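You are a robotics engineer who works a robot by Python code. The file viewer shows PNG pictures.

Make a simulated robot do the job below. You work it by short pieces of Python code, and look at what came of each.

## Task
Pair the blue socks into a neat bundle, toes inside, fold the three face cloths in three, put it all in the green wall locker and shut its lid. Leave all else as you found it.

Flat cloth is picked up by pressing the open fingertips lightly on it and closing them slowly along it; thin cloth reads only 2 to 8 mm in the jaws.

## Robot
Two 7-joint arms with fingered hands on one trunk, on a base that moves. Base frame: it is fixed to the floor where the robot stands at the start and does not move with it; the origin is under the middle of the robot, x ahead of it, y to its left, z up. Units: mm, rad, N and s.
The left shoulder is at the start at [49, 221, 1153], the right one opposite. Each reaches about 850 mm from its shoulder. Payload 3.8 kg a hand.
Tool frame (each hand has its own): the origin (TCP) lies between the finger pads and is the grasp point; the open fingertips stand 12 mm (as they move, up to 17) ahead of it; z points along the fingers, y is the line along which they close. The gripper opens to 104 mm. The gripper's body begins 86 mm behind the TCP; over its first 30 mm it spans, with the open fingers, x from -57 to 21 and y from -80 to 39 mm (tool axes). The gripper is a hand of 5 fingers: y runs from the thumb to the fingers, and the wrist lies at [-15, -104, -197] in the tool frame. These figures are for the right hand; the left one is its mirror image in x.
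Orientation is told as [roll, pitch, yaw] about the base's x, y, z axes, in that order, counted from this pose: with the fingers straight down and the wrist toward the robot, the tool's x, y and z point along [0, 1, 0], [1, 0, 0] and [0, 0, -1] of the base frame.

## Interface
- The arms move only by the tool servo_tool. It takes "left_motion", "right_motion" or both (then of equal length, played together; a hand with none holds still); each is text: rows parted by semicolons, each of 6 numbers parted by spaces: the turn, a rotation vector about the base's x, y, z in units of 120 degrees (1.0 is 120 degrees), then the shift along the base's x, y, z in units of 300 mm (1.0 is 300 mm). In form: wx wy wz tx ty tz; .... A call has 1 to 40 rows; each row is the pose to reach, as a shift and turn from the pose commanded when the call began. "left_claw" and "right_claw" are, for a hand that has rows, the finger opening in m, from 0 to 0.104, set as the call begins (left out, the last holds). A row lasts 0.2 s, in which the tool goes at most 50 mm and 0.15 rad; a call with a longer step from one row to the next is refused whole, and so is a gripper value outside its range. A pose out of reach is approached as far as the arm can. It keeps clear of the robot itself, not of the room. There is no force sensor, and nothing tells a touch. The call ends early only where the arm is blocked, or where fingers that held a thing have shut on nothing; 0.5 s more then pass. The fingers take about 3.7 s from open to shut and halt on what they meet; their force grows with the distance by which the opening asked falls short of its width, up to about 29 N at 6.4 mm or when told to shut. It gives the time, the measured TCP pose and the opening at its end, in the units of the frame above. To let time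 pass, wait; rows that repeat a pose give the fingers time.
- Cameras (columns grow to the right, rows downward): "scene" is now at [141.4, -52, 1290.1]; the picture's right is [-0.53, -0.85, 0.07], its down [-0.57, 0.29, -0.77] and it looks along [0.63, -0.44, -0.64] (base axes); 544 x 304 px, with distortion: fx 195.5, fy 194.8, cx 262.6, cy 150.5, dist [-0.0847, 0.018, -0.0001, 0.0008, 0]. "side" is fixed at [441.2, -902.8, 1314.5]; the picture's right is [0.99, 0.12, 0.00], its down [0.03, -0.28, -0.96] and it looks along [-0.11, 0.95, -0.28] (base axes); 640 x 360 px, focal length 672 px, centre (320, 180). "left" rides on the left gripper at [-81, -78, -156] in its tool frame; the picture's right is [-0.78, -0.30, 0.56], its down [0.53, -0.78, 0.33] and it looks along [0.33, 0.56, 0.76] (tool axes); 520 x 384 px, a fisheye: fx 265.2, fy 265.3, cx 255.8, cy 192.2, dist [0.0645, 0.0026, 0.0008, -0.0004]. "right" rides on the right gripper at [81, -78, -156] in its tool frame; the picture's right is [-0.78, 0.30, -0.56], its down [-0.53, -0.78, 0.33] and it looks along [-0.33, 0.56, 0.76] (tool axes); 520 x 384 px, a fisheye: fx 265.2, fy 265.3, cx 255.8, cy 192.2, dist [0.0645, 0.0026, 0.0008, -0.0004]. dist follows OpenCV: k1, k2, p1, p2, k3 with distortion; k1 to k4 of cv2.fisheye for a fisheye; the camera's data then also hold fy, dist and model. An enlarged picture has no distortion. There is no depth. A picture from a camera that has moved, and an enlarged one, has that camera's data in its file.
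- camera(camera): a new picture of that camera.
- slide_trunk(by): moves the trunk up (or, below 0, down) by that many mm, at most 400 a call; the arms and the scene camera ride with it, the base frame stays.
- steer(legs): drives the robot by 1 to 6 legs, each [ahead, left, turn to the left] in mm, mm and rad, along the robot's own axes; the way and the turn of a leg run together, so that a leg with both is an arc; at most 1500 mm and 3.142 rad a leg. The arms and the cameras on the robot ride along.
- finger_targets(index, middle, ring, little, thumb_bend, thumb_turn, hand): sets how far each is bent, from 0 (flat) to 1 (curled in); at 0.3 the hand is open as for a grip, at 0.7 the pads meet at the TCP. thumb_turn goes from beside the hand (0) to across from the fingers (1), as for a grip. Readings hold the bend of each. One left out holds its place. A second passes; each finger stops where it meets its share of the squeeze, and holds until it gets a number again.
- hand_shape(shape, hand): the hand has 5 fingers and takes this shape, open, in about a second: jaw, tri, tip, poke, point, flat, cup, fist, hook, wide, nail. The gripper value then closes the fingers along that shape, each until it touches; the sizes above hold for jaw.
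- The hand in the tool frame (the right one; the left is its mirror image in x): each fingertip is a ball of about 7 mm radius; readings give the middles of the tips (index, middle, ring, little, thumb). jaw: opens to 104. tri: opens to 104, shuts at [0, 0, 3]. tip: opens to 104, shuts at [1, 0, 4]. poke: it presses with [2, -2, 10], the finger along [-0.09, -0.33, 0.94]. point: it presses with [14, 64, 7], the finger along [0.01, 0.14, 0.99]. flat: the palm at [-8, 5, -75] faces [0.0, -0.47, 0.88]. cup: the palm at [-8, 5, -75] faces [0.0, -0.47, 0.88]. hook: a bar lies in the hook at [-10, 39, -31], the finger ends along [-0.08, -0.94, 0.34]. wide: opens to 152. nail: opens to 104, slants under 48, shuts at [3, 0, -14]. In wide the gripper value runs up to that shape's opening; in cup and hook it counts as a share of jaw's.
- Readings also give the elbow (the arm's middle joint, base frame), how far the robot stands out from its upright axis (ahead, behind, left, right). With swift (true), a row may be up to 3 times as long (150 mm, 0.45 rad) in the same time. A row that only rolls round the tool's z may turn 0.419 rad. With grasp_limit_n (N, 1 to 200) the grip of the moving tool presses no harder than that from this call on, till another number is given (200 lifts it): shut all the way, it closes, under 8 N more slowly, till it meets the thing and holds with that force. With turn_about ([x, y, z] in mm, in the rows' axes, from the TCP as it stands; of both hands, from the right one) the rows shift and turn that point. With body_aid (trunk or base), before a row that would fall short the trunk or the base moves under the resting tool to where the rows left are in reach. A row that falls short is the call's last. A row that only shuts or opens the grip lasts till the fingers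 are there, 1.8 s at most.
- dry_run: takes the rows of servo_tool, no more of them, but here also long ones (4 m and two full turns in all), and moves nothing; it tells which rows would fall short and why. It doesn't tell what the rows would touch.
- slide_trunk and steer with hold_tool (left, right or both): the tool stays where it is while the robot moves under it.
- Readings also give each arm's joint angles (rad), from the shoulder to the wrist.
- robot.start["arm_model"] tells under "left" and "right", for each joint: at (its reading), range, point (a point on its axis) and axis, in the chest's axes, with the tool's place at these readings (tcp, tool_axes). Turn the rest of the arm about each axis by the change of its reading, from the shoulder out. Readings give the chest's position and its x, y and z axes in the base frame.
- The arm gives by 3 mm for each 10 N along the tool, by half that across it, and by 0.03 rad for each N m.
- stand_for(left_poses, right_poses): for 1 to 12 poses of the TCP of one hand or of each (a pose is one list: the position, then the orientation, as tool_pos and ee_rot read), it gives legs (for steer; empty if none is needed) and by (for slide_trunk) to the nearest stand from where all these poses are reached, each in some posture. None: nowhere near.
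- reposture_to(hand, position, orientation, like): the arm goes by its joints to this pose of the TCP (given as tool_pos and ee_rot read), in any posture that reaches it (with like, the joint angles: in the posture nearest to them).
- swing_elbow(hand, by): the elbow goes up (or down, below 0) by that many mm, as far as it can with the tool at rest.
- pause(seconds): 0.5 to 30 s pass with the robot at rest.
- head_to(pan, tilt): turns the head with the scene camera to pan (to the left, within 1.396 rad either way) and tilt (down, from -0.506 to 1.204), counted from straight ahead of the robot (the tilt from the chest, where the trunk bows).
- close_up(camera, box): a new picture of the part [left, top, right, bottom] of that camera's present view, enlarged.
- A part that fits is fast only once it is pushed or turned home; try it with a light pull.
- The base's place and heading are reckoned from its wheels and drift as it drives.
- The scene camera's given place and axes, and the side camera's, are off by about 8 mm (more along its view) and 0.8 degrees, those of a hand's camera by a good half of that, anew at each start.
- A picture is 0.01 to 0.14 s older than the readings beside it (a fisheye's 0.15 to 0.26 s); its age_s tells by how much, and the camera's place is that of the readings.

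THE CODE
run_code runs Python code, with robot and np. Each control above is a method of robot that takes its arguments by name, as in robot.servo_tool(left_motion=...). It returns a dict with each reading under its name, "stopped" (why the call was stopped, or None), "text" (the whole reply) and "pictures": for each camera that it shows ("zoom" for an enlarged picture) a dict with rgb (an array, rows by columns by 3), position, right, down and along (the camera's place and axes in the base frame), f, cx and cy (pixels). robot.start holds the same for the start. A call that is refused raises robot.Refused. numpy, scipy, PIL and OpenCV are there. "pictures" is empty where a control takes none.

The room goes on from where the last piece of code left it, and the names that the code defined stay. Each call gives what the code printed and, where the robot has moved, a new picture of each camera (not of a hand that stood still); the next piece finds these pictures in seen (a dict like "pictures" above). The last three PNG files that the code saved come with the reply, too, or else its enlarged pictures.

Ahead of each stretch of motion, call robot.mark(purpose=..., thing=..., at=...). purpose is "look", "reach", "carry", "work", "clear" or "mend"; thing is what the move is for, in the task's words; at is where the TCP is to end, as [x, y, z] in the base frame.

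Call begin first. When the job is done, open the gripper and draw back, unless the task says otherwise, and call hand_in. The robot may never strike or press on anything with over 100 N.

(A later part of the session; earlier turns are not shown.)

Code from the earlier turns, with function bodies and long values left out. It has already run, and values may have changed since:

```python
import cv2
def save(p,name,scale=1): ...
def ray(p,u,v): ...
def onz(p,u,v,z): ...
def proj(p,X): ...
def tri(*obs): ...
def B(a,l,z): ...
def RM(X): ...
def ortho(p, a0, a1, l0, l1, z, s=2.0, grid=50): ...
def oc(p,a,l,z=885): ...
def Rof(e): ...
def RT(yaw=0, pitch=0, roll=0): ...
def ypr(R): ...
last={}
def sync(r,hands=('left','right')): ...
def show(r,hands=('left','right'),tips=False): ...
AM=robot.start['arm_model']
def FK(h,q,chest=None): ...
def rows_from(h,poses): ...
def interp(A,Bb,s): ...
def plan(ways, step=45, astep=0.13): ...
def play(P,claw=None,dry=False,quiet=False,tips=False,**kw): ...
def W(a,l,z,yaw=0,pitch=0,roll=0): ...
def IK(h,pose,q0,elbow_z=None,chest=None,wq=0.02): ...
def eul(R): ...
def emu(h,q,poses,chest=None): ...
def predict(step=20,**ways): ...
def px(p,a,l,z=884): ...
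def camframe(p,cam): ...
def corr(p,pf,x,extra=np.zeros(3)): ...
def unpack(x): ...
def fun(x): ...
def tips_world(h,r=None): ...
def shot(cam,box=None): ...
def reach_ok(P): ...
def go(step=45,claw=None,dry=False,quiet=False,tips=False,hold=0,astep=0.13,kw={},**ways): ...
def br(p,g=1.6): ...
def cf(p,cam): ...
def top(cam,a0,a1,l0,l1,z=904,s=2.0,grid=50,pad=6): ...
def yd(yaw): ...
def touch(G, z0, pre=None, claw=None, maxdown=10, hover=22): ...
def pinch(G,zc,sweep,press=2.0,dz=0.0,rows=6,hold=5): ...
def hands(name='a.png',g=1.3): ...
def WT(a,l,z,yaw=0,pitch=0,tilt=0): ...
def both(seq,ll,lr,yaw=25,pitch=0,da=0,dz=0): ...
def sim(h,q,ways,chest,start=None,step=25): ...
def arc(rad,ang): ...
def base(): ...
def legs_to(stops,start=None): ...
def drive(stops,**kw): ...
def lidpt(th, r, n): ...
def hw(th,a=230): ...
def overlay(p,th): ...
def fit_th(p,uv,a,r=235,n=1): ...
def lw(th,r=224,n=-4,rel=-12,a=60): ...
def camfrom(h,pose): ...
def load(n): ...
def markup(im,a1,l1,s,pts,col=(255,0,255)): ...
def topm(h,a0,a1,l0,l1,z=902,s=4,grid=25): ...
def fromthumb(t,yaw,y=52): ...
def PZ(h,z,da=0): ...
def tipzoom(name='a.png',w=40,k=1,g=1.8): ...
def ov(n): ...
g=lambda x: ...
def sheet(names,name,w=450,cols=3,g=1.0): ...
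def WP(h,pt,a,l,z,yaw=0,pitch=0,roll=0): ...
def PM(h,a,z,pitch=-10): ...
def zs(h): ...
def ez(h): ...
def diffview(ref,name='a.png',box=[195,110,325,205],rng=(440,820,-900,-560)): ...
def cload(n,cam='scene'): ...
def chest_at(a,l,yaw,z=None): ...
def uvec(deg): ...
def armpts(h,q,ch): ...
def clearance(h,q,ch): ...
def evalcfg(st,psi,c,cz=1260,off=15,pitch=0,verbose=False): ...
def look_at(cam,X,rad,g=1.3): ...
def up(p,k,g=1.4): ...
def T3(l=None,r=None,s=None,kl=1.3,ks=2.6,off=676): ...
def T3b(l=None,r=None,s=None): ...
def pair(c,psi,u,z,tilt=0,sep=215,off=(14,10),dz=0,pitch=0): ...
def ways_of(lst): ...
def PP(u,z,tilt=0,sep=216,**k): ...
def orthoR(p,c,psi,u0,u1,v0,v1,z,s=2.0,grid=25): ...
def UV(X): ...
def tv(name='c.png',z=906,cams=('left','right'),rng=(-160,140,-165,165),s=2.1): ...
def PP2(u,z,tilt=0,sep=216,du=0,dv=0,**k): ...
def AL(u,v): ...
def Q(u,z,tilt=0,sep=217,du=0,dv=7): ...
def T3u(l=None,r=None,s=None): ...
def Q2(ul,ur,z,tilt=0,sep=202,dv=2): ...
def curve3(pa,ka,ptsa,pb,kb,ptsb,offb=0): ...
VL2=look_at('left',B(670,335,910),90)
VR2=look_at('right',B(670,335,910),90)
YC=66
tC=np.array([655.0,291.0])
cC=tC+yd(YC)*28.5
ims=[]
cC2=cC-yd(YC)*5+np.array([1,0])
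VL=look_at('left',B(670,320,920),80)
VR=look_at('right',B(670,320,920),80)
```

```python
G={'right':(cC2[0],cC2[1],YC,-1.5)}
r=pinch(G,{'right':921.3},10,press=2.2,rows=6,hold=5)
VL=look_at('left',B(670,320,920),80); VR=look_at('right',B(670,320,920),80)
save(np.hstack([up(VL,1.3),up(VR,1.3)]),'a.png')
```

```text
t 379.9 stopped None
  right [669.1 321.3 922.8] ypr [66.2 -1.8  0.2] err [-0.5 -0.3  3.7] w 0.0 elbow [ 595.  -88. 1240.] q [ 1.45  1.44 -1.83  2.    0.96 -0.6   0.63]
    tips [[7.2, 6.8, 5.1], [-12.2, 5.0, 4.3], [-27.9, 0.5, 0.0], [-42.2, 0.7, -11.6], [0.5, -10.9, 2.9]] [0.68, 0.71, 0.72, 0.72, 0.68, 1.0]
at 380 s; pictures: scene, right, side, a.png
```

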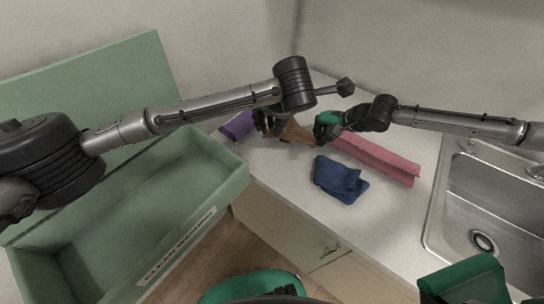

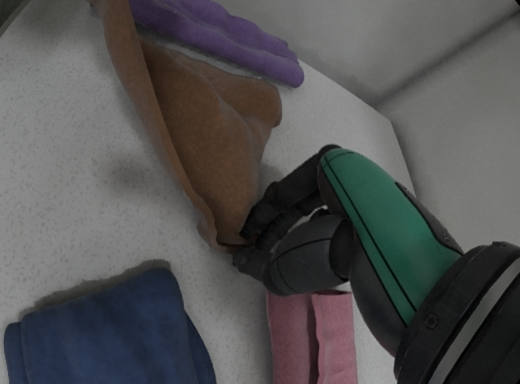

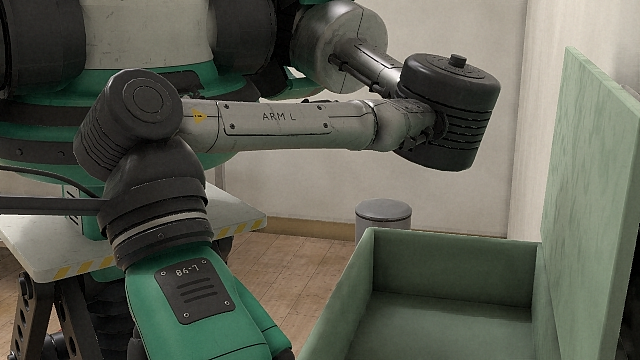

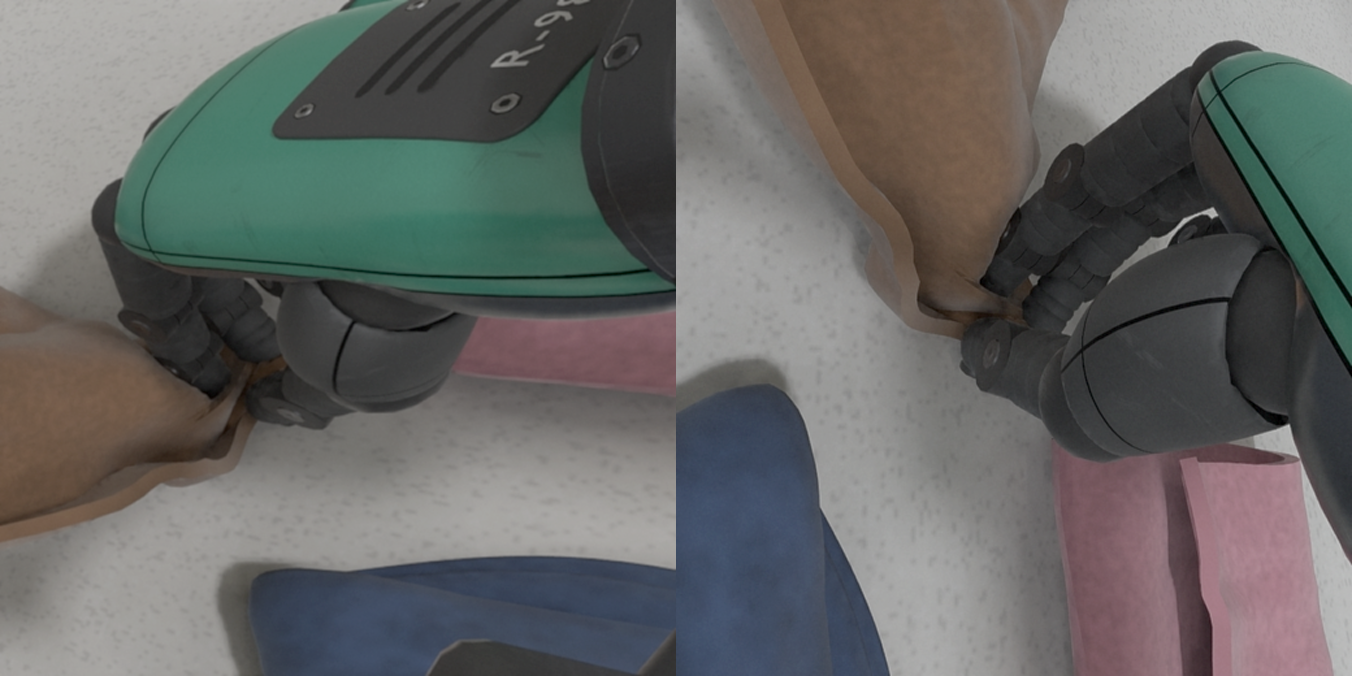

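```python
CP=(628,420); PSI=86
def P3(u,z,tilt=0,sep=200,du=0,dv=0,off=(18,8),dz=0): return PP2(u,z,tilt,sep,du,dv,off=off,dz=dz)
Lw=[W(535,410,1030,54,-1),W(532,412,1070,60,-5)]; Rw=[W(676,328,945,68,-2),W(705,365,1020,80,-5)]
lift=[P3(0,1120,-10,196),P3(0,1178,-16,200)]
w=ways_of(lift); w={'left':Lw+w['left'],'right':Rw+w['right']}
predict(**w)
w2=ways_of(lift+[P3(70,1150,-10),P3(62,1134,-10),P3(30,1116,-10),P3(-10,1080,-10),P3(-60,1030,-12),P3(-100,992,-15),P3(-122,972,-15)])
w2={'left':Lw+w2['left'],'right':Rw+w2['right']}
predict(**w2)
for u in (-60,-90,-122):
  for o in (18,28):
    p=P3(u,975,-15,off=(o,8)); q,e,el=IK('left',p['left'],np.array(last['left_joint angles'])); print(u,o,RM(p['left'][0]).round(),q.round(2),round(e,1),el.round())
print(AM['left']['range'])
```

```text
left end q [ 1.65 -0.19 -1.36  1.46  0.64 -2.03  1.55] elbow [ 212.  476. 1274.] min z 1190.0 l range 476.0 503.0 max q2 -0.03 q6 -2.03 q4 1.57
right end q [ 1.75  1.26 -1.51  1.57  1.99 -0.91 -0.51] elbow [ 614.  -35. 1276.] min z 1242.0 l range -88.0 -24.0 max q2 1.45 q6 -0.91 q4 2.0
left end q [ 1.27 -0.42 -1.72  1.36  0.48 -1.97  1.91] elbow [ 237.  403. 1168.] min z 1168.0 l range 403.0 507.0 max q2 -0.03 q6 -2.03 q4 1.57
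right end q [ 1.39  1.58 -1.69  1.77  2.32 -0.53 -1.11] elbow [ 577. -123. 1249.] min z 1242.0 l range -123.0 48.0 max q2 1.58 q6 -0.95 q4 2.0
-60 18 [524. 367. 975.] [ 1.29 -0.28 -1.67  1.42  0.44 -1.91  1.83] 0.0 [ 218.  441. 1168.]
-60 28 [524. 367. 975.] [ 1.31 -0.21 -1.68  1.51  0.45 -1.82  1.71] 0.0 [ 209.  458. 1173.]
-90 18 [522. 337. 975.] [ 1.27 -0.34 -1.68  1.4   0.44 -1.95  1.86] 0.0 [ 227.  424. 1166.]
-90 28 [522. 337. 975.] [ 1.3  -0.28 -1.69  1.49  0.45 -1.86  1.74] 0.0 [ 219.  441. 1171.]
-122 18 [520. 305. 975.] [ 1.19 -0.39 -1.66  1.39  0.36 -2.    1.84] 3.6 [ 229.  405. 1149.]
-122 28 [520. 305. 975.] [ 1.29 -0.36 -1.71  1.46  0.46 -1.9   1.77] 0.0 [ 229.  421. 1169.]
[[-1.15192, 2.96706], [-0.40143, 2.56563], [-2.56563, 2.56563], [0.03491, 2.51327], [-2.86234, 2.86234], [-2.00713, 2.00713], [-3.00197, 3.00197]]
at 380 s; pictures: none, as the robot has not moved
```

```python
def P3(u,z,tilt=0,sep=200,du=0,dv=0,off=(26,6),dz=0): return PP2(u,z,tilt,sep,du,dv,off=off,dz=dz)
lift=[P3(0,1115,-10,194),P3(0,1175,-15,198)]
w=ways_of(lift); w={'left':Lw+w['left'],'right':Rw+w['right']}
predict(**w)
robot.mark(purpose='work',thing='brown face cloth (lift by two corners, let it hang open)',at=list(lift[-1]['right'][0]))
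r=go(step=[12,28,32,25],tips=True,**w)
VL=shot('left'); VR=shot('right'); VS=look_at('scene',B(628,420,1050),260)
save(np.hstack([up(VL,1.3),up(VR,1.3)]),'a.png'); save(up(VS,2.4),'b.png')
```

```text
left end q [ 1.64 -0.13 -1.35  1.52  0.67 -1.95  1.45] elbow [ 203.  488. 1272.] min z 1190.0 l range 488.0 503.0 max q2 -0.03 q6 -1.95 q4 1.57
right end q [ 1.76  1.26 -1.52  1.58  1.95 -0.9  -0.45] elbow [ 614.  -35. 1277.] min z 1242.0 l range -88.0 -27.0 max q2 1.45 q6 -0.9 q4 2.0
t 383.4 stopped None
  left [ 529.   425.  1175.1] ypr [ 59.1 -13.3   6.4] err [-0.3 -1.9  0.1] w 0.0 elbow [ 190.  486. 1339.] q [ 1.9  -0.1  -1.57  1.52  0.99 -1.78  1.62]
    tips [[-6.1, 5.0, 4.5], [9.4, 4.4, 3.5], [27.8, -1.0, 1.1], [42.8, 1.1, -11.9], [-0.9, -8.8, 4.3]] [0.68, 0.7, 0.72, 0.72, 0.7, 1.0]
  right [ 725.6  412.1 1175.7] ypr [ 92.3 -14.6  -1.6] err [-1.1 -1.   0.7] w 0.0 elbow [ 613.  -36. 1282.] q [ 1.83  1.26 -1.6   1.59  1.96 -0.9  -0.45]
    tips [[6.9, 8.8, 5.7], [-10.5, 0.5, 2.8], [-27.9, 0.5, 0.0], [-42.2, 0.7, -11.6], [3.0, -7.7, 3.5]] [0.64, 0.71, 0.72, 0.72, 0.7, 1.0]
at 384 s; pictures: scene, right, left, side, a.png, b.png
```

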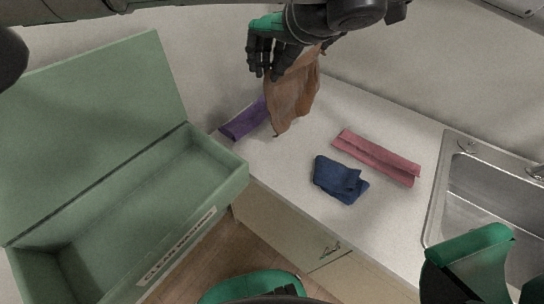

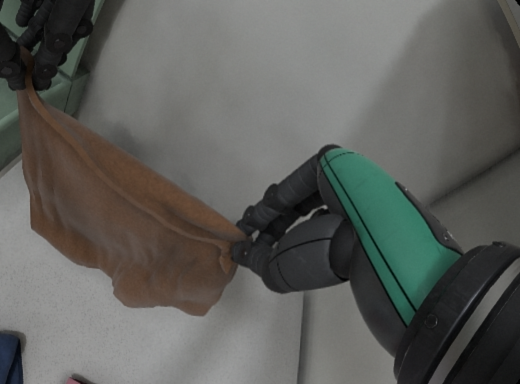

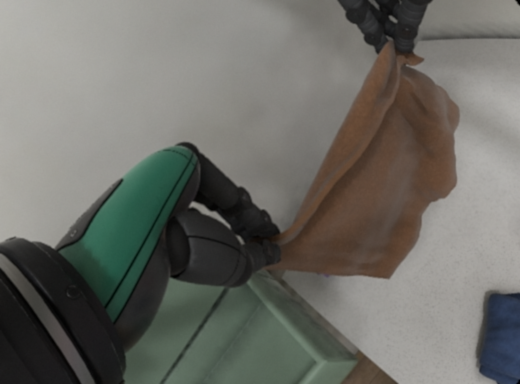

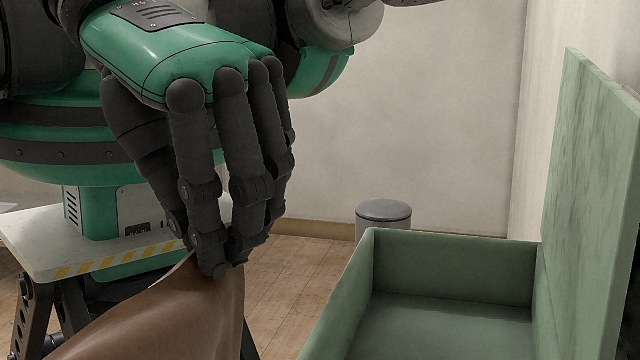

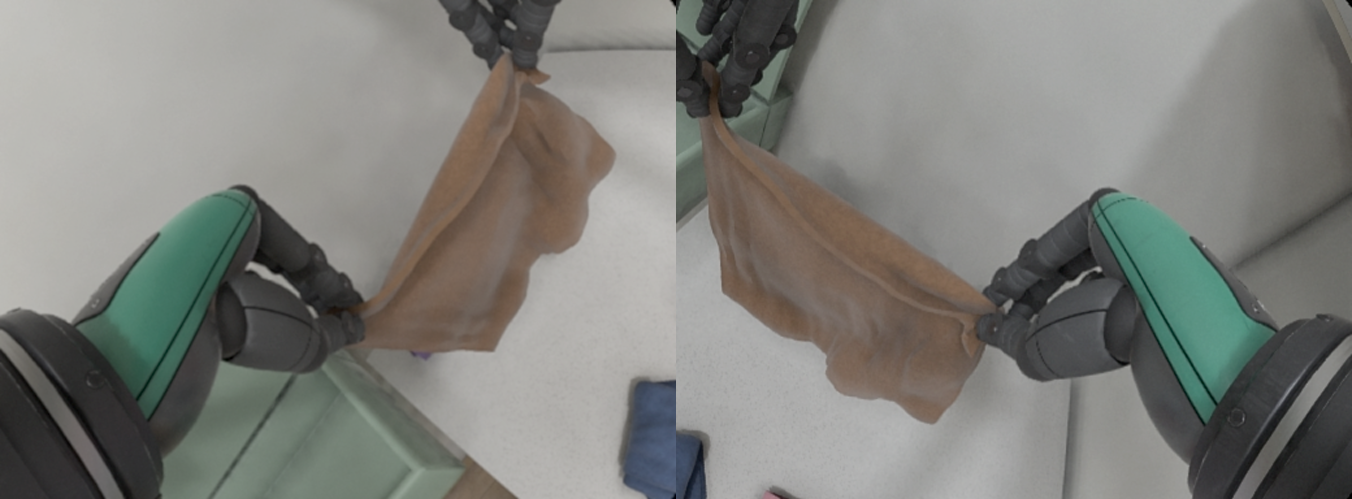

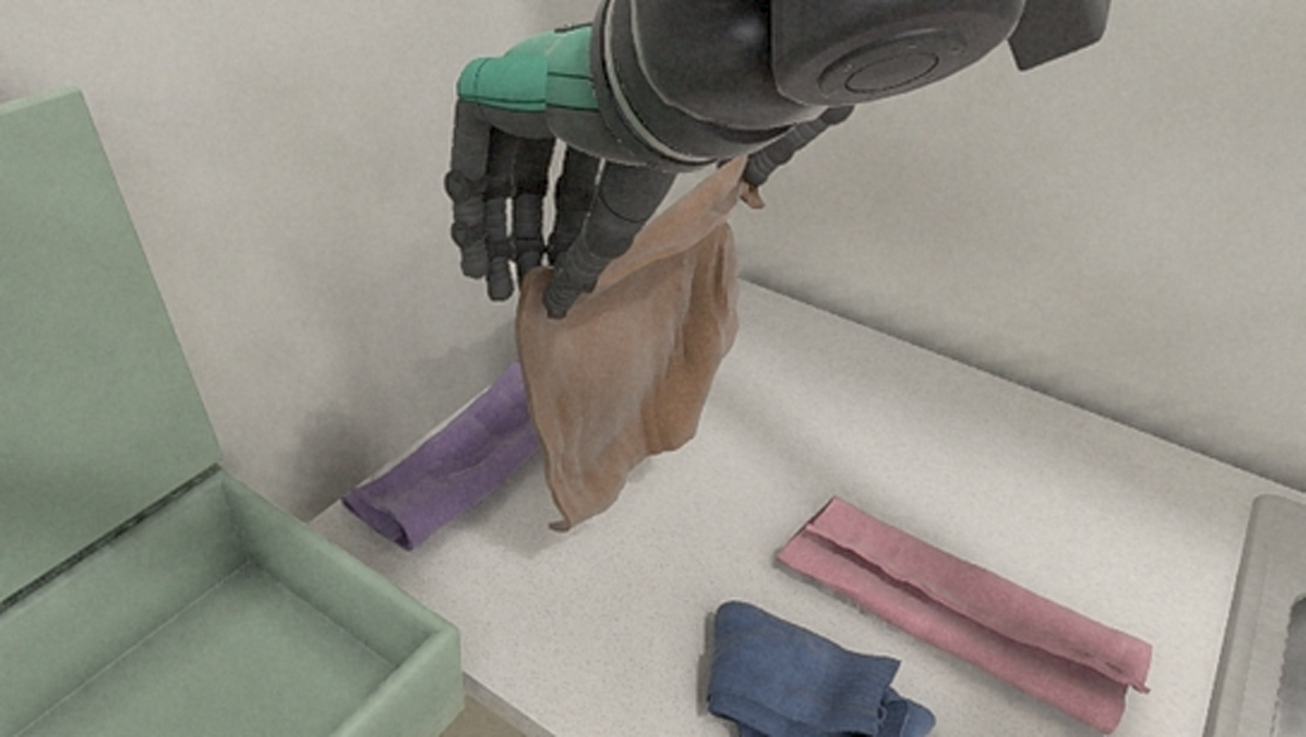

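```python
def TU(l=None,r=None,s=None):
    X,e=T3b(l,r,s); return np.round(UV(B(*X)),1),e
print('bl',TU((495,350),(722,290),(563,530)))
print('mid lobe',TU((575,245),(838,392),(690,442)))
print('br',TU((615,155),(933,423),None),TU((615,155),(933,423),(737,325)))
print('tipC',TU((550,77),(968,352),(762,205)))
VL2=look_at('left',B(680,420,1100),150); VR2=look_at('right',B(640,420,1060),170)
save(np.hstack([up(VL2,1.3),up(VR2,1.3)]),'a.png')
pp=look_at('right',B(720,412,1165),50); pl=look_at('left',B(720,412,1165),50)
save(np.hstack([up(pl,1.0),up(pp,1.0)]) if pl['rgb'].shape[0]==pp['rgb'].shape[0] else up(pl,1.3),'b.png')
```

```text
bl (array([ -5.7,  71.9, 968.7]), [9.4, 5.1, 4.7])
mid lobe (array([-20.3, -64.9, 975.4]), [10.9, 5.4, 5.8])
br (array([  -9.5, -161.4,  991.8]), [1.7, 1.7]) (array([ -20.1, -136.5, 1036.4]), [10.3, 7.0, 13.5])
tipC (array([ -17.9,  -97.5, 1149.5]), [0.6, 1.5, 1.0])
at 387 s; pictures: a.png, b.png
```

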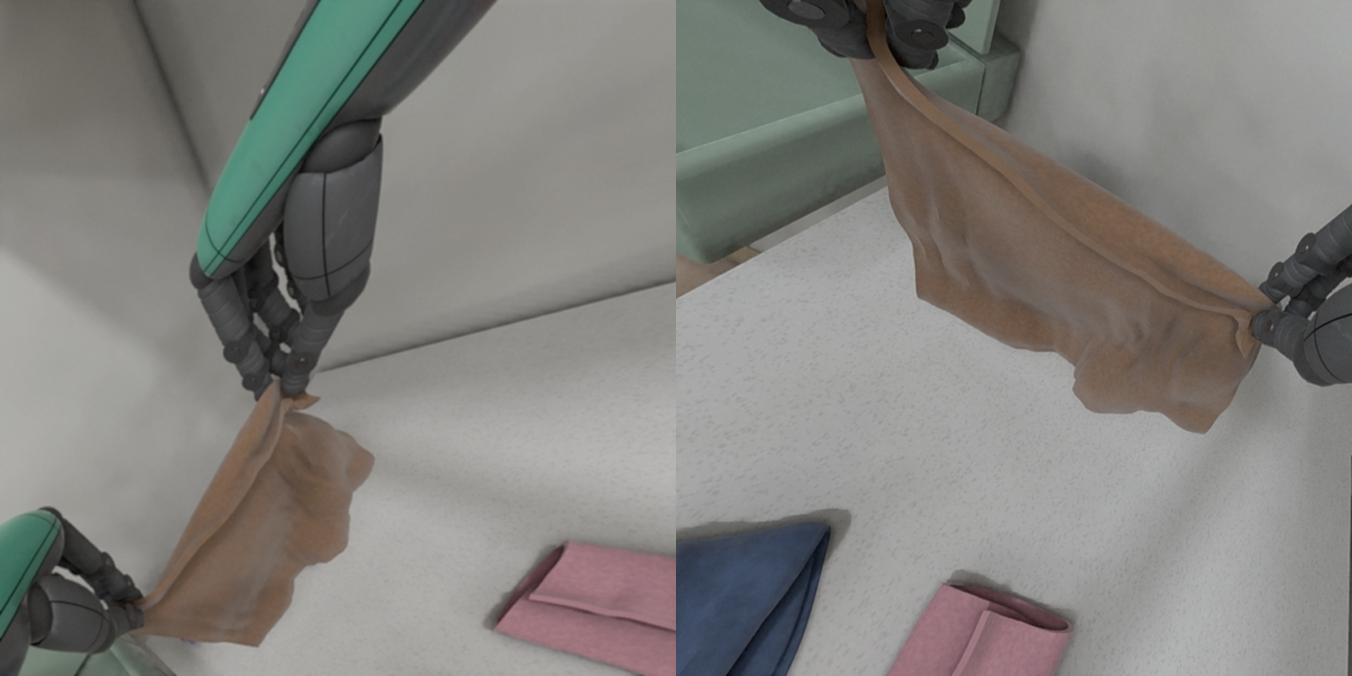

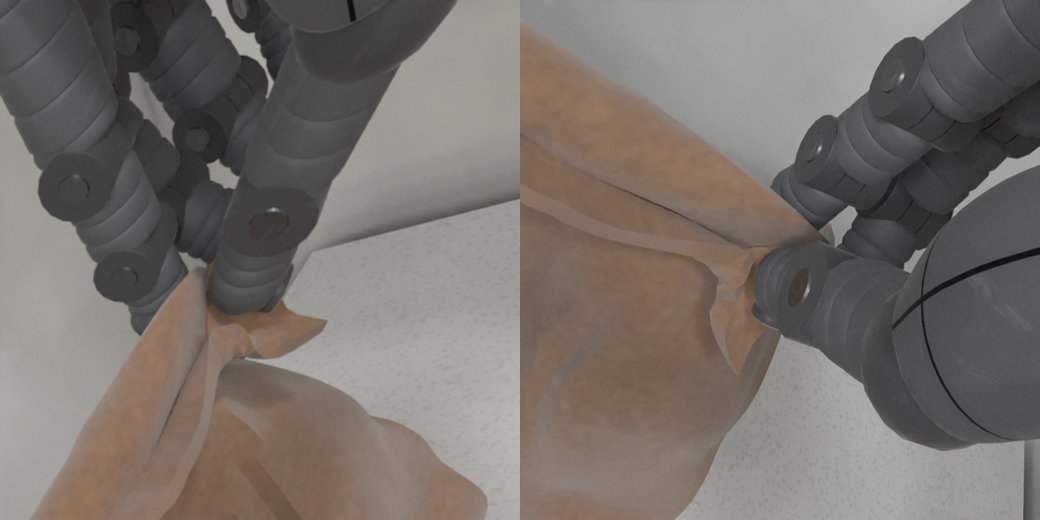

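```python
def Q3(ul,zl,ur,zr,tilt=-10,sep=194,dv=0,off=(26,6)):
    return PP2((ul+ur)/2,(zl+zr)/2,tilt,sep,ul-ur,dv,off=off,dz=zl-zr)
st=Q3(50,1178,50,1143,-12)
robot.mark(purpose='work',thing='brown face cloth (lay it out)',at=list(st['right'][0]))
w=ways_of([st]); predict(**w)
r=go(step=18,tips=True,**w)
VL=look_at('left',B(640,470,980),190); VR=look_at('right',B(640,470,980),190); VS=look_at('scene',B(640,470,1000),200)
save(np.hstack([up(VL,1.3),up(VR,1.3)]),'a.png'); save(up(VS,2.4),'b.png')
```

```text
left end q [ 1.88 -0.02 -1.56  1.46  1.   -1.69  1.51] elbow [ 174.  505. 1335.] min z 1335.0 l range 493.0 505.0 max q2 -0.02 q6 -1.75 q4 1.5
right end q [ 1.78  1.08 -1.63  1.44  1.94 -0.86 -0.44] elbow [ 622.   17. 1283.] min z 1282.0 l range -19.0 17.0 max q2 1.2 q6 -0.88 q4 1.54
t 388.6 stopped None
  left [ 534.3  475.3 1178.7] ypr [ 59.4 -11.1   5.3] err [-0.4 -1.3  0.7] w 0.0 elbow [ 174.  506. 1334.] q [ 1.87 -0.02 -1.56  1.47  0.98 -1.69  1.51]
    tips [[-6.1, 5.0, 4.5], [9.4, 4.4, 3.5], [27.8, -1.0, 1.1], [42.8, 1.1, -11.9], [-0.9, -8.8, 4.3]] [0.68, 0.7, 0.72, 0.72, 0.7, 1.0]
  right [ 727.2  462.1 1143.5] ypr [ 92.1 -12.   -1.1] err [-1.  -1.   0.5] w 0.0 elbow [ 621.   15. 1284.] q [ 1.78  1.08 -1.64  1.44  1.95 -0.85 -0.44]
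    tips [[6.9, 8.8, 5.7], [-10.5, 0.5, 2.8], [-27.9, 0.5, 0.0], [-42.2, 0.7, -11.6], [3.0, -7.7, 3.5]] [0.64, 0.72, 0.72, 0.72, 0.7, 1.0]
at 389 s; pictures: scene, right, left, side, a.png, b.png
```

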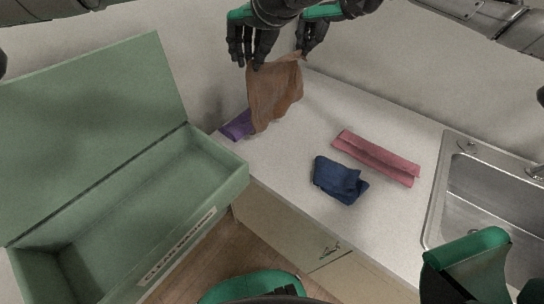

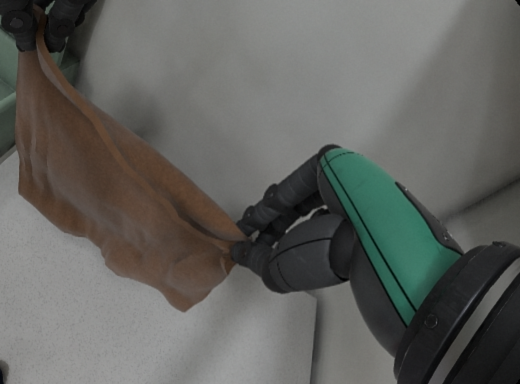

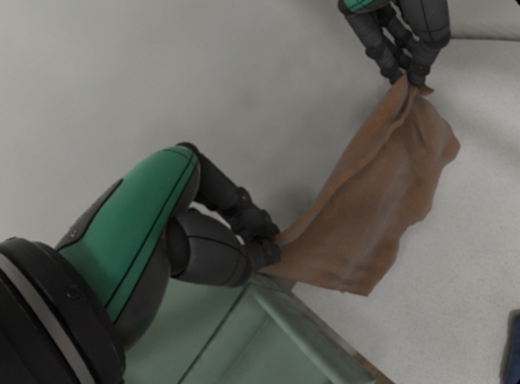

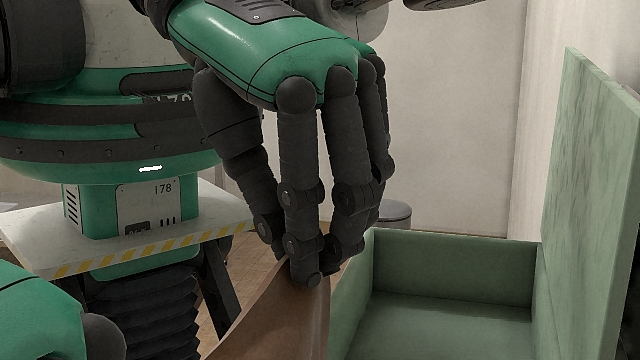

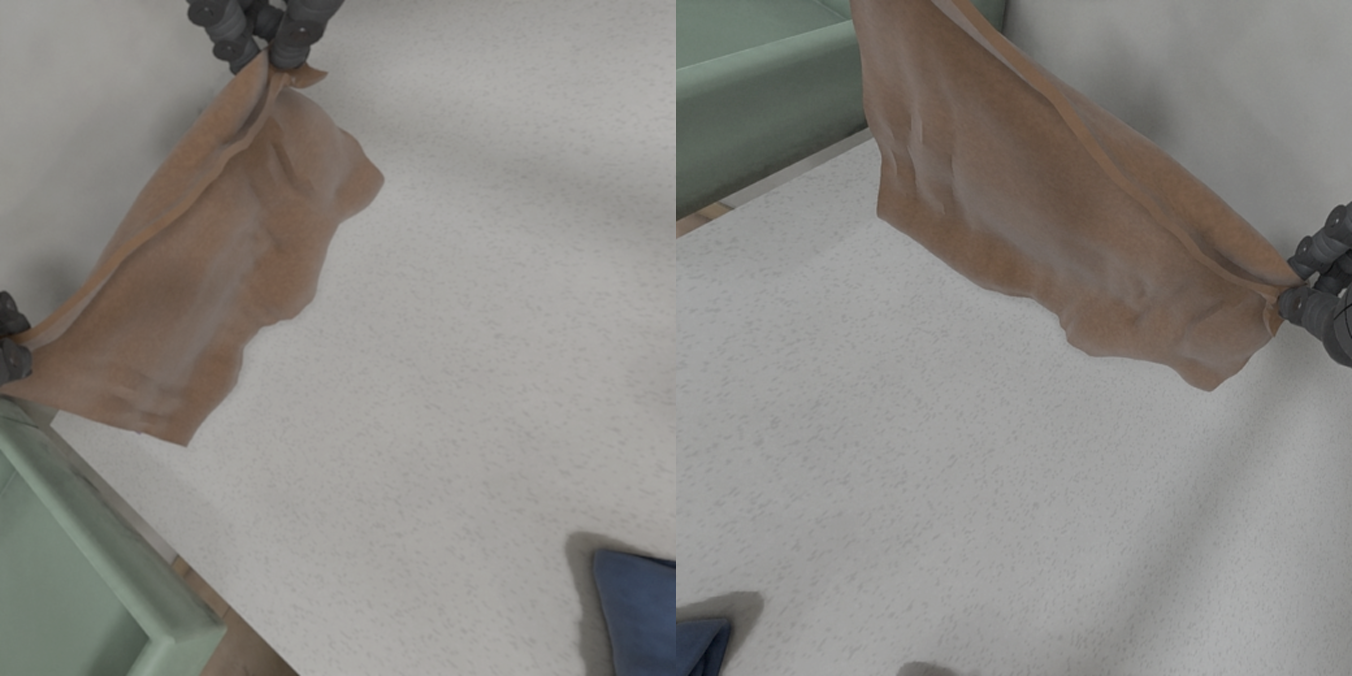

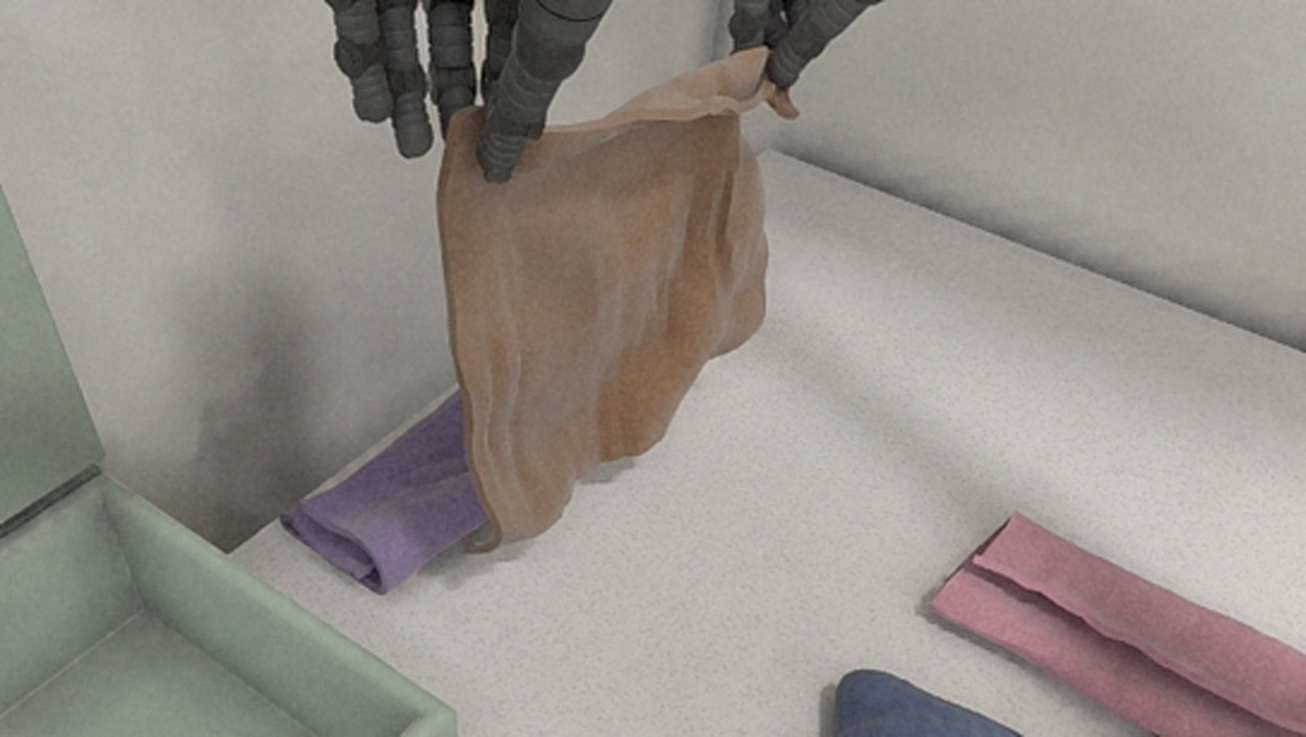

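```python
print('bl',TU((186,445),(878,214),(497,548)),TU((186,445),(878,214)),TU(None,(878,214),(497,548)))
print('mid',TU((312,300),(1090,355),(645,452)),TU((312,300),(1090,355)))
print('br',TU((384,180),(1212,390),(762,322)),TU((384,180),(1212,390)))
print('tipC',TU((327,73),(1275,335),(797,118)))
```

```text
bl (array([ 35.8, 107.1, 970.8]), [2.6, 2.0, 0.9]) (array([ 30.7, 102.7, 985.9]), [0.1, 0.1]) (array([ 35.1, 108.8, 971.7]), [0.3, 0.3])
mid (array([ 45.4, -41.2, 926.6]), [3.1, 6.1, 9.0]) (array([ 40.4, -42.5, 928.5]), [1.6, 1.6])
br (array([  40.6, -127.8,  978.6]), [6.4, 4.0, 2.9]) (array([  44.4, -134.6,  964.2]), [4.9, 4.9])
tipC (array([  33.4, -100.7, 1113.6]), [0.9, 0.8, 0.7])
at 389 s; pictures: none, as the robot has not moved
```

```python
X=B(*AL(40,100),965)
a_=look_at('scene',X,70); b_=look_at('left',X,80); c_=look_at('right',X,80)
save(up(a_,2.0),'a.png'); save(np.hstack([up(b_,1.2),up(c_,1.2)]),'b.png')
X=B(*AL(40,-90),965); a_=look_at('scene',X,100); save(up(a_,2.0),'c.png')
```

```text
at 392 s; pictures: a.png, b.png, c.png
```

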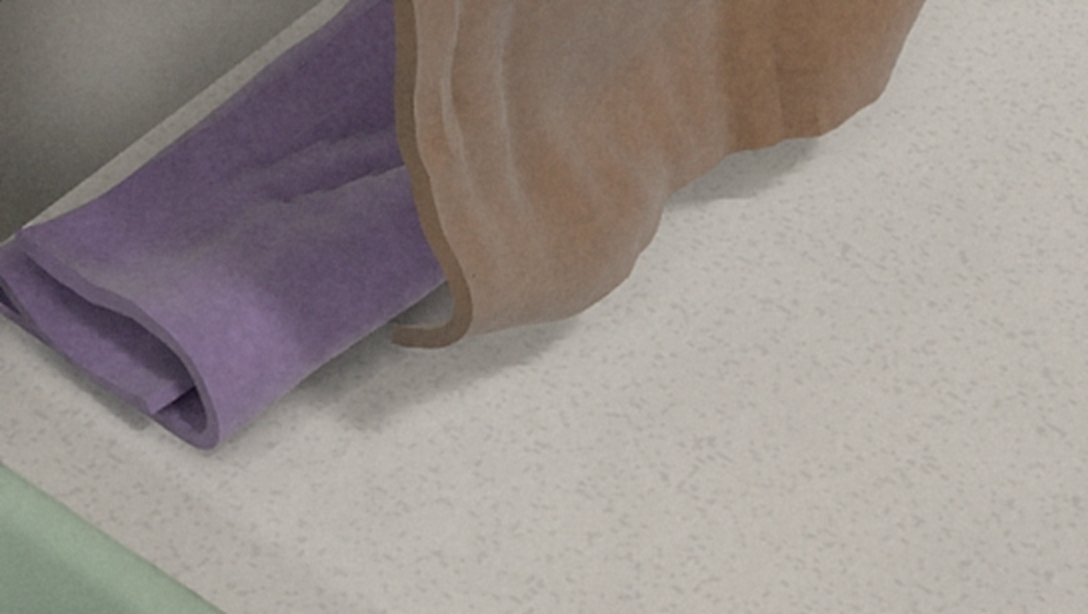

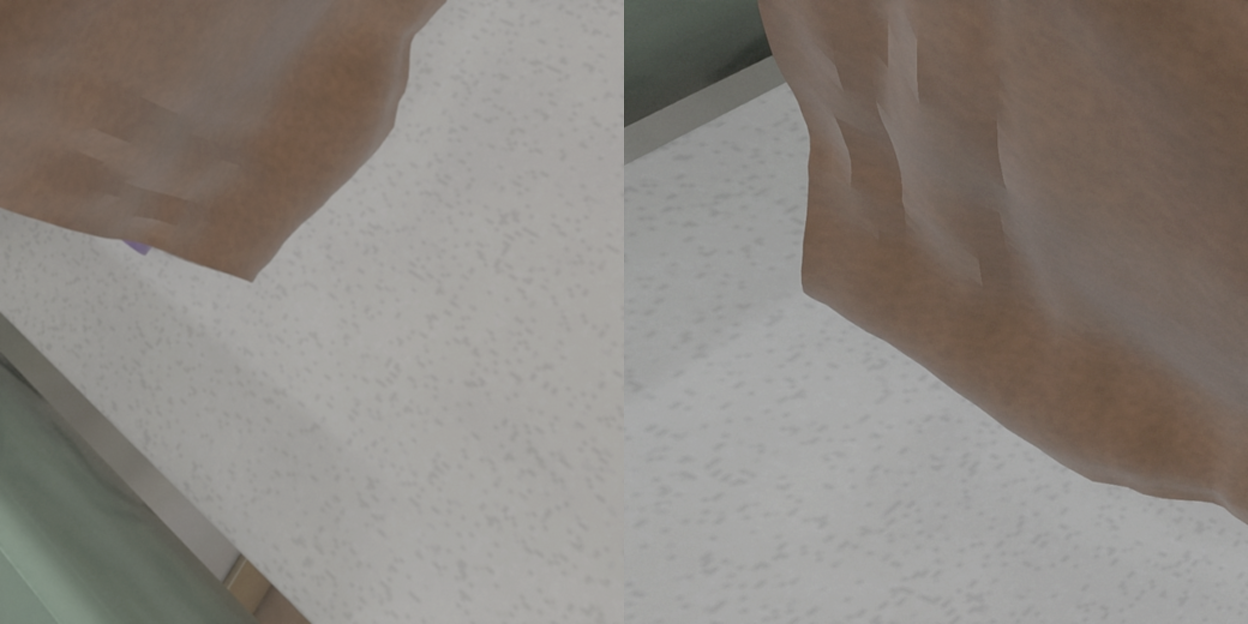

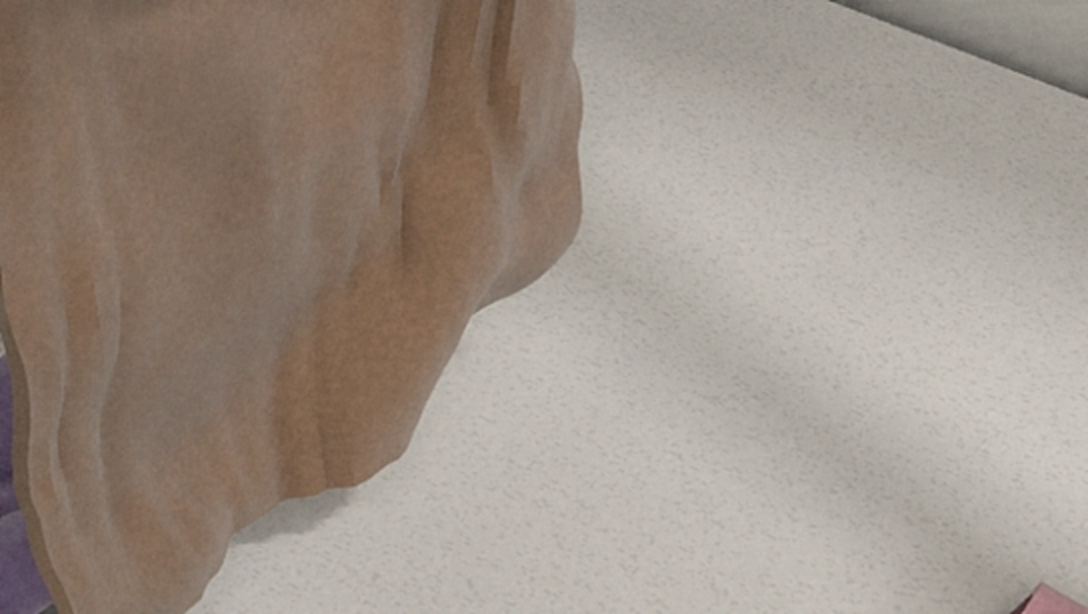

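```python
seq=[Q3(44,1152,44,1117,-12),Q3(22,1133,22,1098,-13),Q3(-10,1110,-8,1076,-14),Q3(-45,1080,-38,1050,-15),Q3(-90,1035,-70,1018,-15),Q3(-122,1000,-92,992,-14)]
w=ways_of(seq); predict(**w)
r=go(step=[16,16,20,22,22,18],tips=True,**w)
tv('a.png',rng=(-160,120,-170,170),s=2.0)
VL=look_at('left',B(630,420,930),190); VR=look_at('right',B(630,420,930),190); VS=look_at('scene',B(630,420,930),200)
save(np.hstack([up(VL,1.3),up(VR,1.3)]),'b.png'); save(up(VS,2.4),'c.png')
```

```text
left end q [ 1.6  -0.41 -1.82  1.46  0.84 -1.79  1.97] elbow [ 245.  419. 1249.] min z 1249.0 l range 419.0 506.0 max q2 -0.02 q6 -1.8 q4 1.55
right end q [ 1.49  1.52 -1.73  1.77  2.14 -0.54 -0.86] elbow [ 587. -107. 1250.] min z 1250.0 l range -107.0 13.0 max q2 1.52 q6 -0.83 q4 1.77
t 395.1 stopped None
  left [ 522.8  303.3 1000.2] ypr [ 59.3 -12.8   6.3] err [ 0.1 -1.8  0.2] w 0.0 elbow [ 236.  421. 1187.] q [ 1.35 -0.37 -1.67  1.47  0.53 -1.93  1.8 ]
    tips [[-6.1, 5.0, 4.5], [9.4, 4.4, 3.5], [27.8, -1.0, 1.1], [42.8, 1.1, -11.9], [-0.9, -8.8, 4.3]] [0.68, 0.7, 0.72, 0.72, 0.7, 1.0]
  right [718.2 319.6 992. ] ypr [ 92.2 -14.1  -1.3] err [-0.1 -1.9  0. ] w 0.0 elbow [ 586. -108. 1249.] q [ 1.55  1.53 -1.78  1.78  2.15 -0.54 -0.86]
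    tips [[6.9, 8.8, 5.7], [-10.5, 0.5, 2.8], [-27.9, 0.5, 0.0], [-42.2, 0.7, -11.6], [3.0, -7.7, 3.5]] [0.64, 0.72, 0.72, 0.72, 0.7, 1.0]
at 395 s; pictures: scene, right, left, side, a.png, b.png, c.png
```

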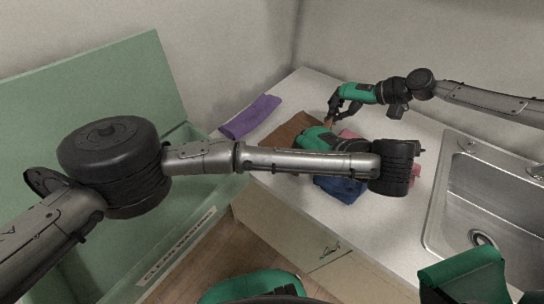

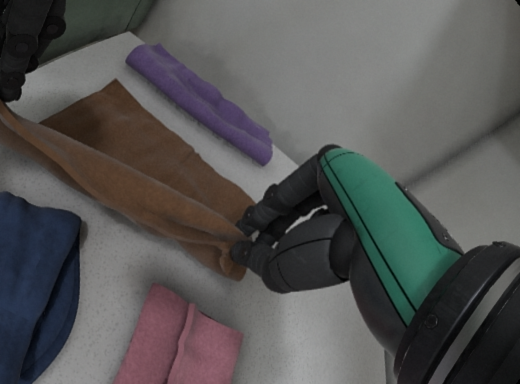

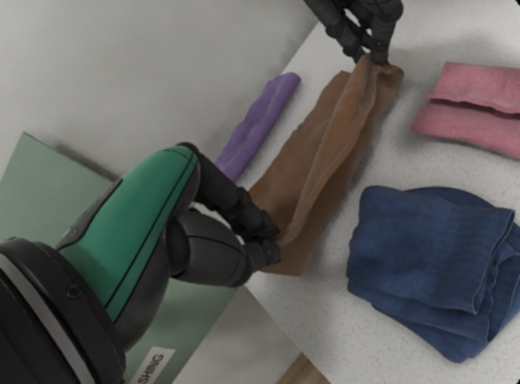

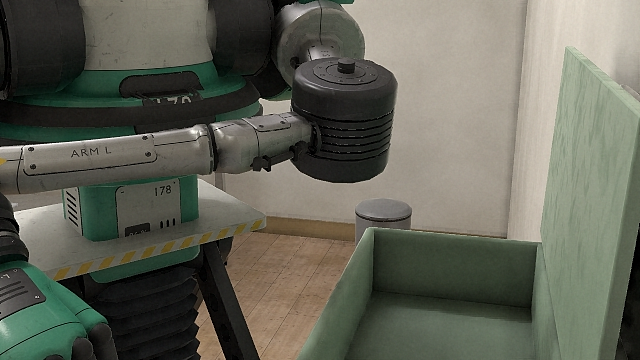

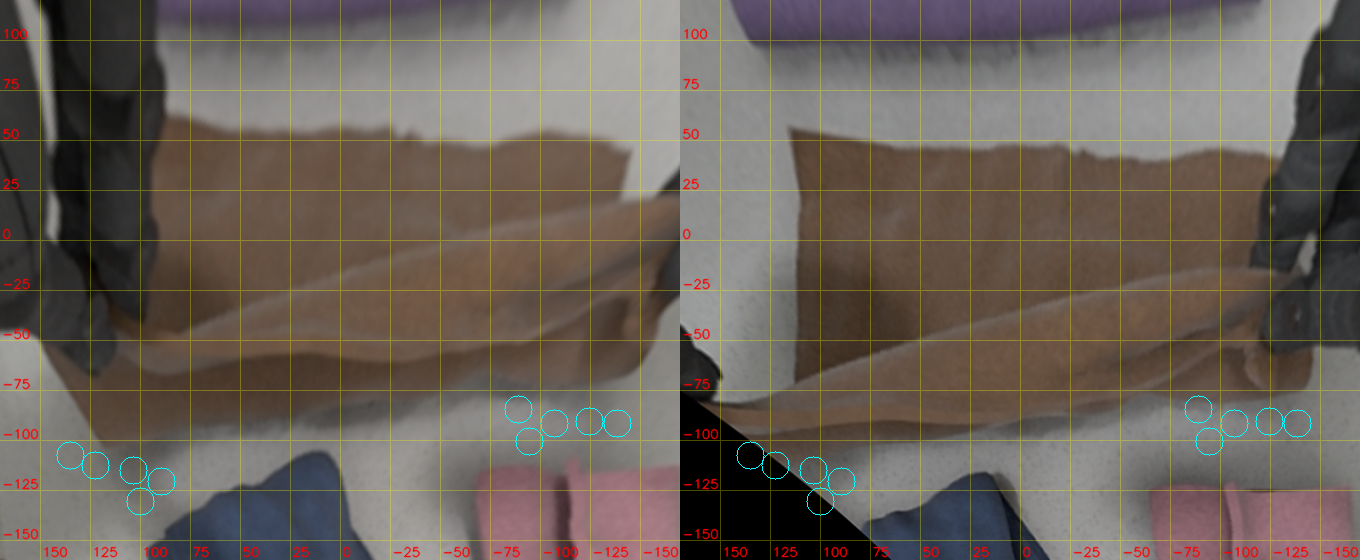

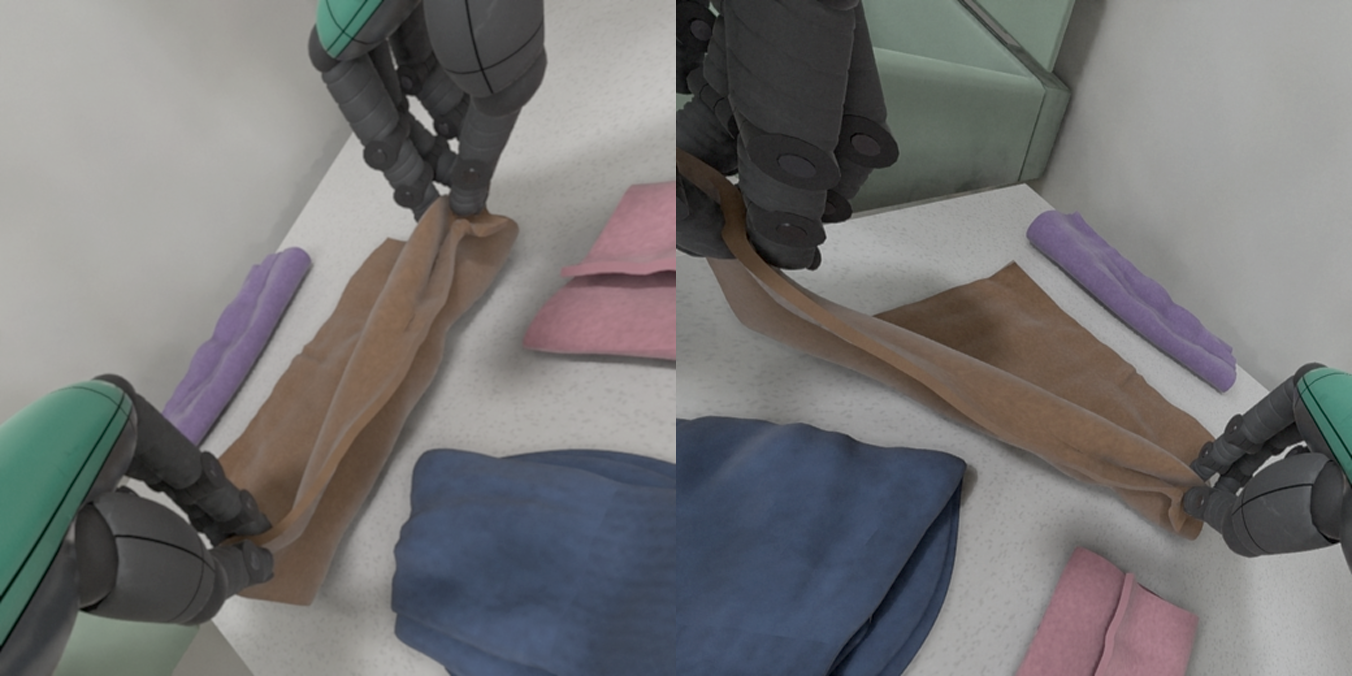

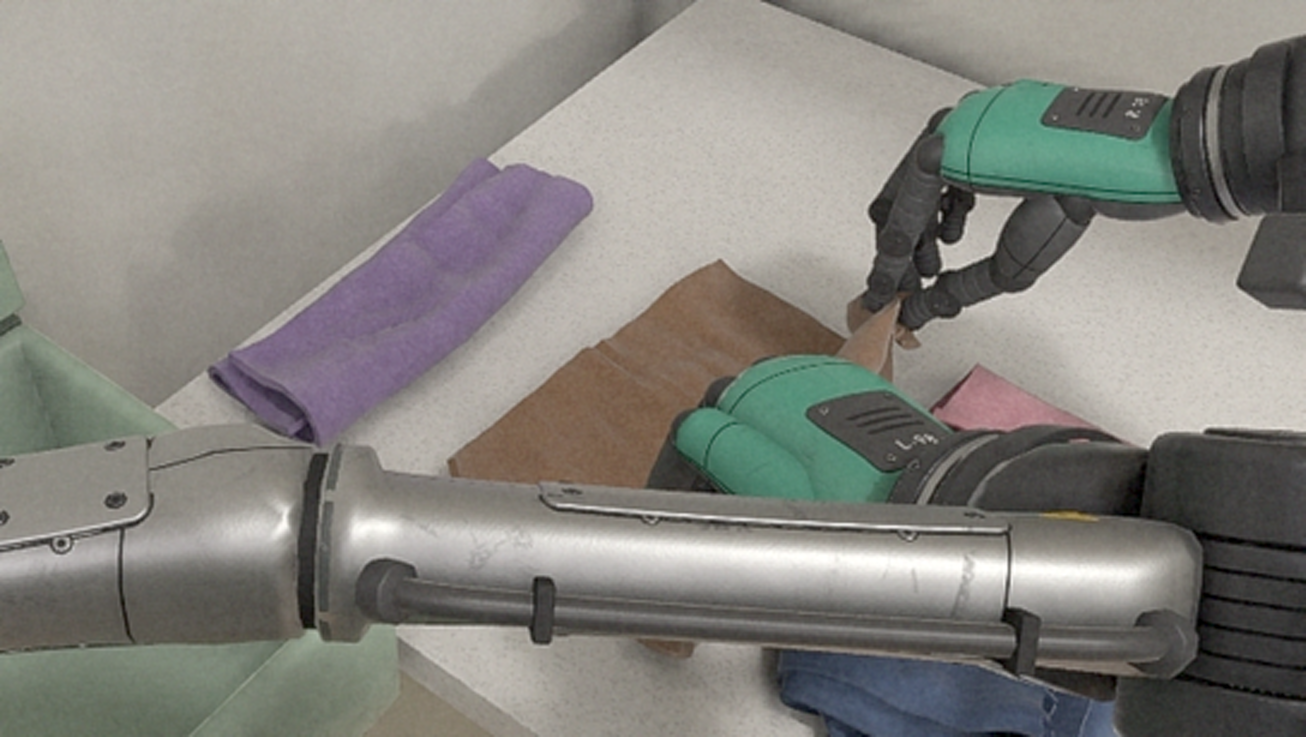

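```python
seq=[Q3(-112,990,-93,982,-8,194,-2),Q3(-96,977,-93,969,0,194,-3),Q3(-79,959,-91,955,8,195,-4),Q3(-65,941,-88,942,15,195,-4)]
w=ways_of(seq); predict(**w)
robot.mark(purpose='work',thing='brown face cloth (first fold)',at=list(seq[-1]['right'][0]))
go(dry=True,step=12,**w)
```

```text
left end q [ 1.2  -0.07 -1.47  1.45  0.73 -1.55  1.63] elbow [ 176.  484. 1143.] min z 1143.0 l range 438.0 484.0 max q2 -0.07 q6 -1.86 q4 1.5
right end q [ 1.61  1.19 -1.84  1.52  1.77 -0.95 -0.43] elbow [ 619.  -15. 1249.] min z 1248.0 l range -94.0 -15.0 max q2 1.47 q6 -0.95 q4 1.74
9 rows: every row is in reach
at 395 s; pictures: scene, side
```

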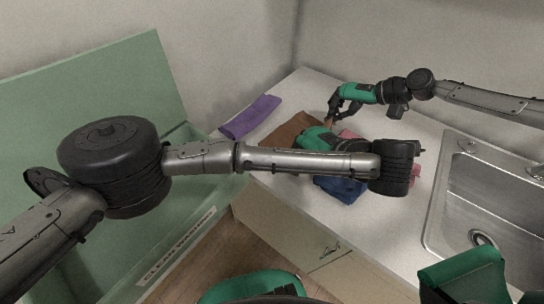

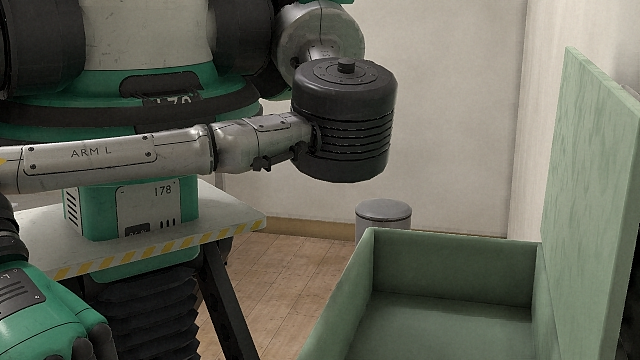

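```python
r=go(step=12,tips=True,**w)
tv('a.png',rng=(-160,120,-170,170),s=2.0)
VL=look_at('left',B(630,370,930),170); VR=look_at('right',B(630,370,930),170); VS=look_at('scene',B(630,400,930),200)
save(np.hstack([up(VL,1.3),up(VR,1.3)]),'b.png'); save(up(VS,2.4),'c.png')
```

```text
t 397.4 stopped None
  left [529.9 360.7 940.8] ypr [59.2 13.4 -7. ] err [-0.2 -1.  -0.2] w 0.0 elbow [ 178.  489. 1155.] q [ 1.25 -0.06 -1.52  1.46  0.78 -1.52  1.67]
    tips [[-6.0, 4.7, 5.6], [9.4, 4.4, 3.5], [27.8, -1.0, 1.1], [42.8, 1.1, -11.9], [-0.9, -8.8, 4.3]] [0.68, 0.71, 0.72, 0.72, 0.7, 1.0]
  right [722.5 324.1 942. ] ypr [92.2 14.8  1.9] err [-0.6 -1.   0. ] w 0.0 elbow [ 618.  -16. 1247.] q [ 1.6   1.2  -1.82  1.52  1.77 -0.95 -0.43]
    tips [[7.2, 7.6, 5.8], [-10.5, 0.5, 2.8], [-27.9, 0.5, 0.0], [-42.2, 0.7, -11.6], [3.0, -7.7, 3.5]] [0.65, 0.72, 0.72, 0.72, 0.7, 1.0]
at 398 s; pictures: scene, right, left, side, a.png, b.png, c.png
```

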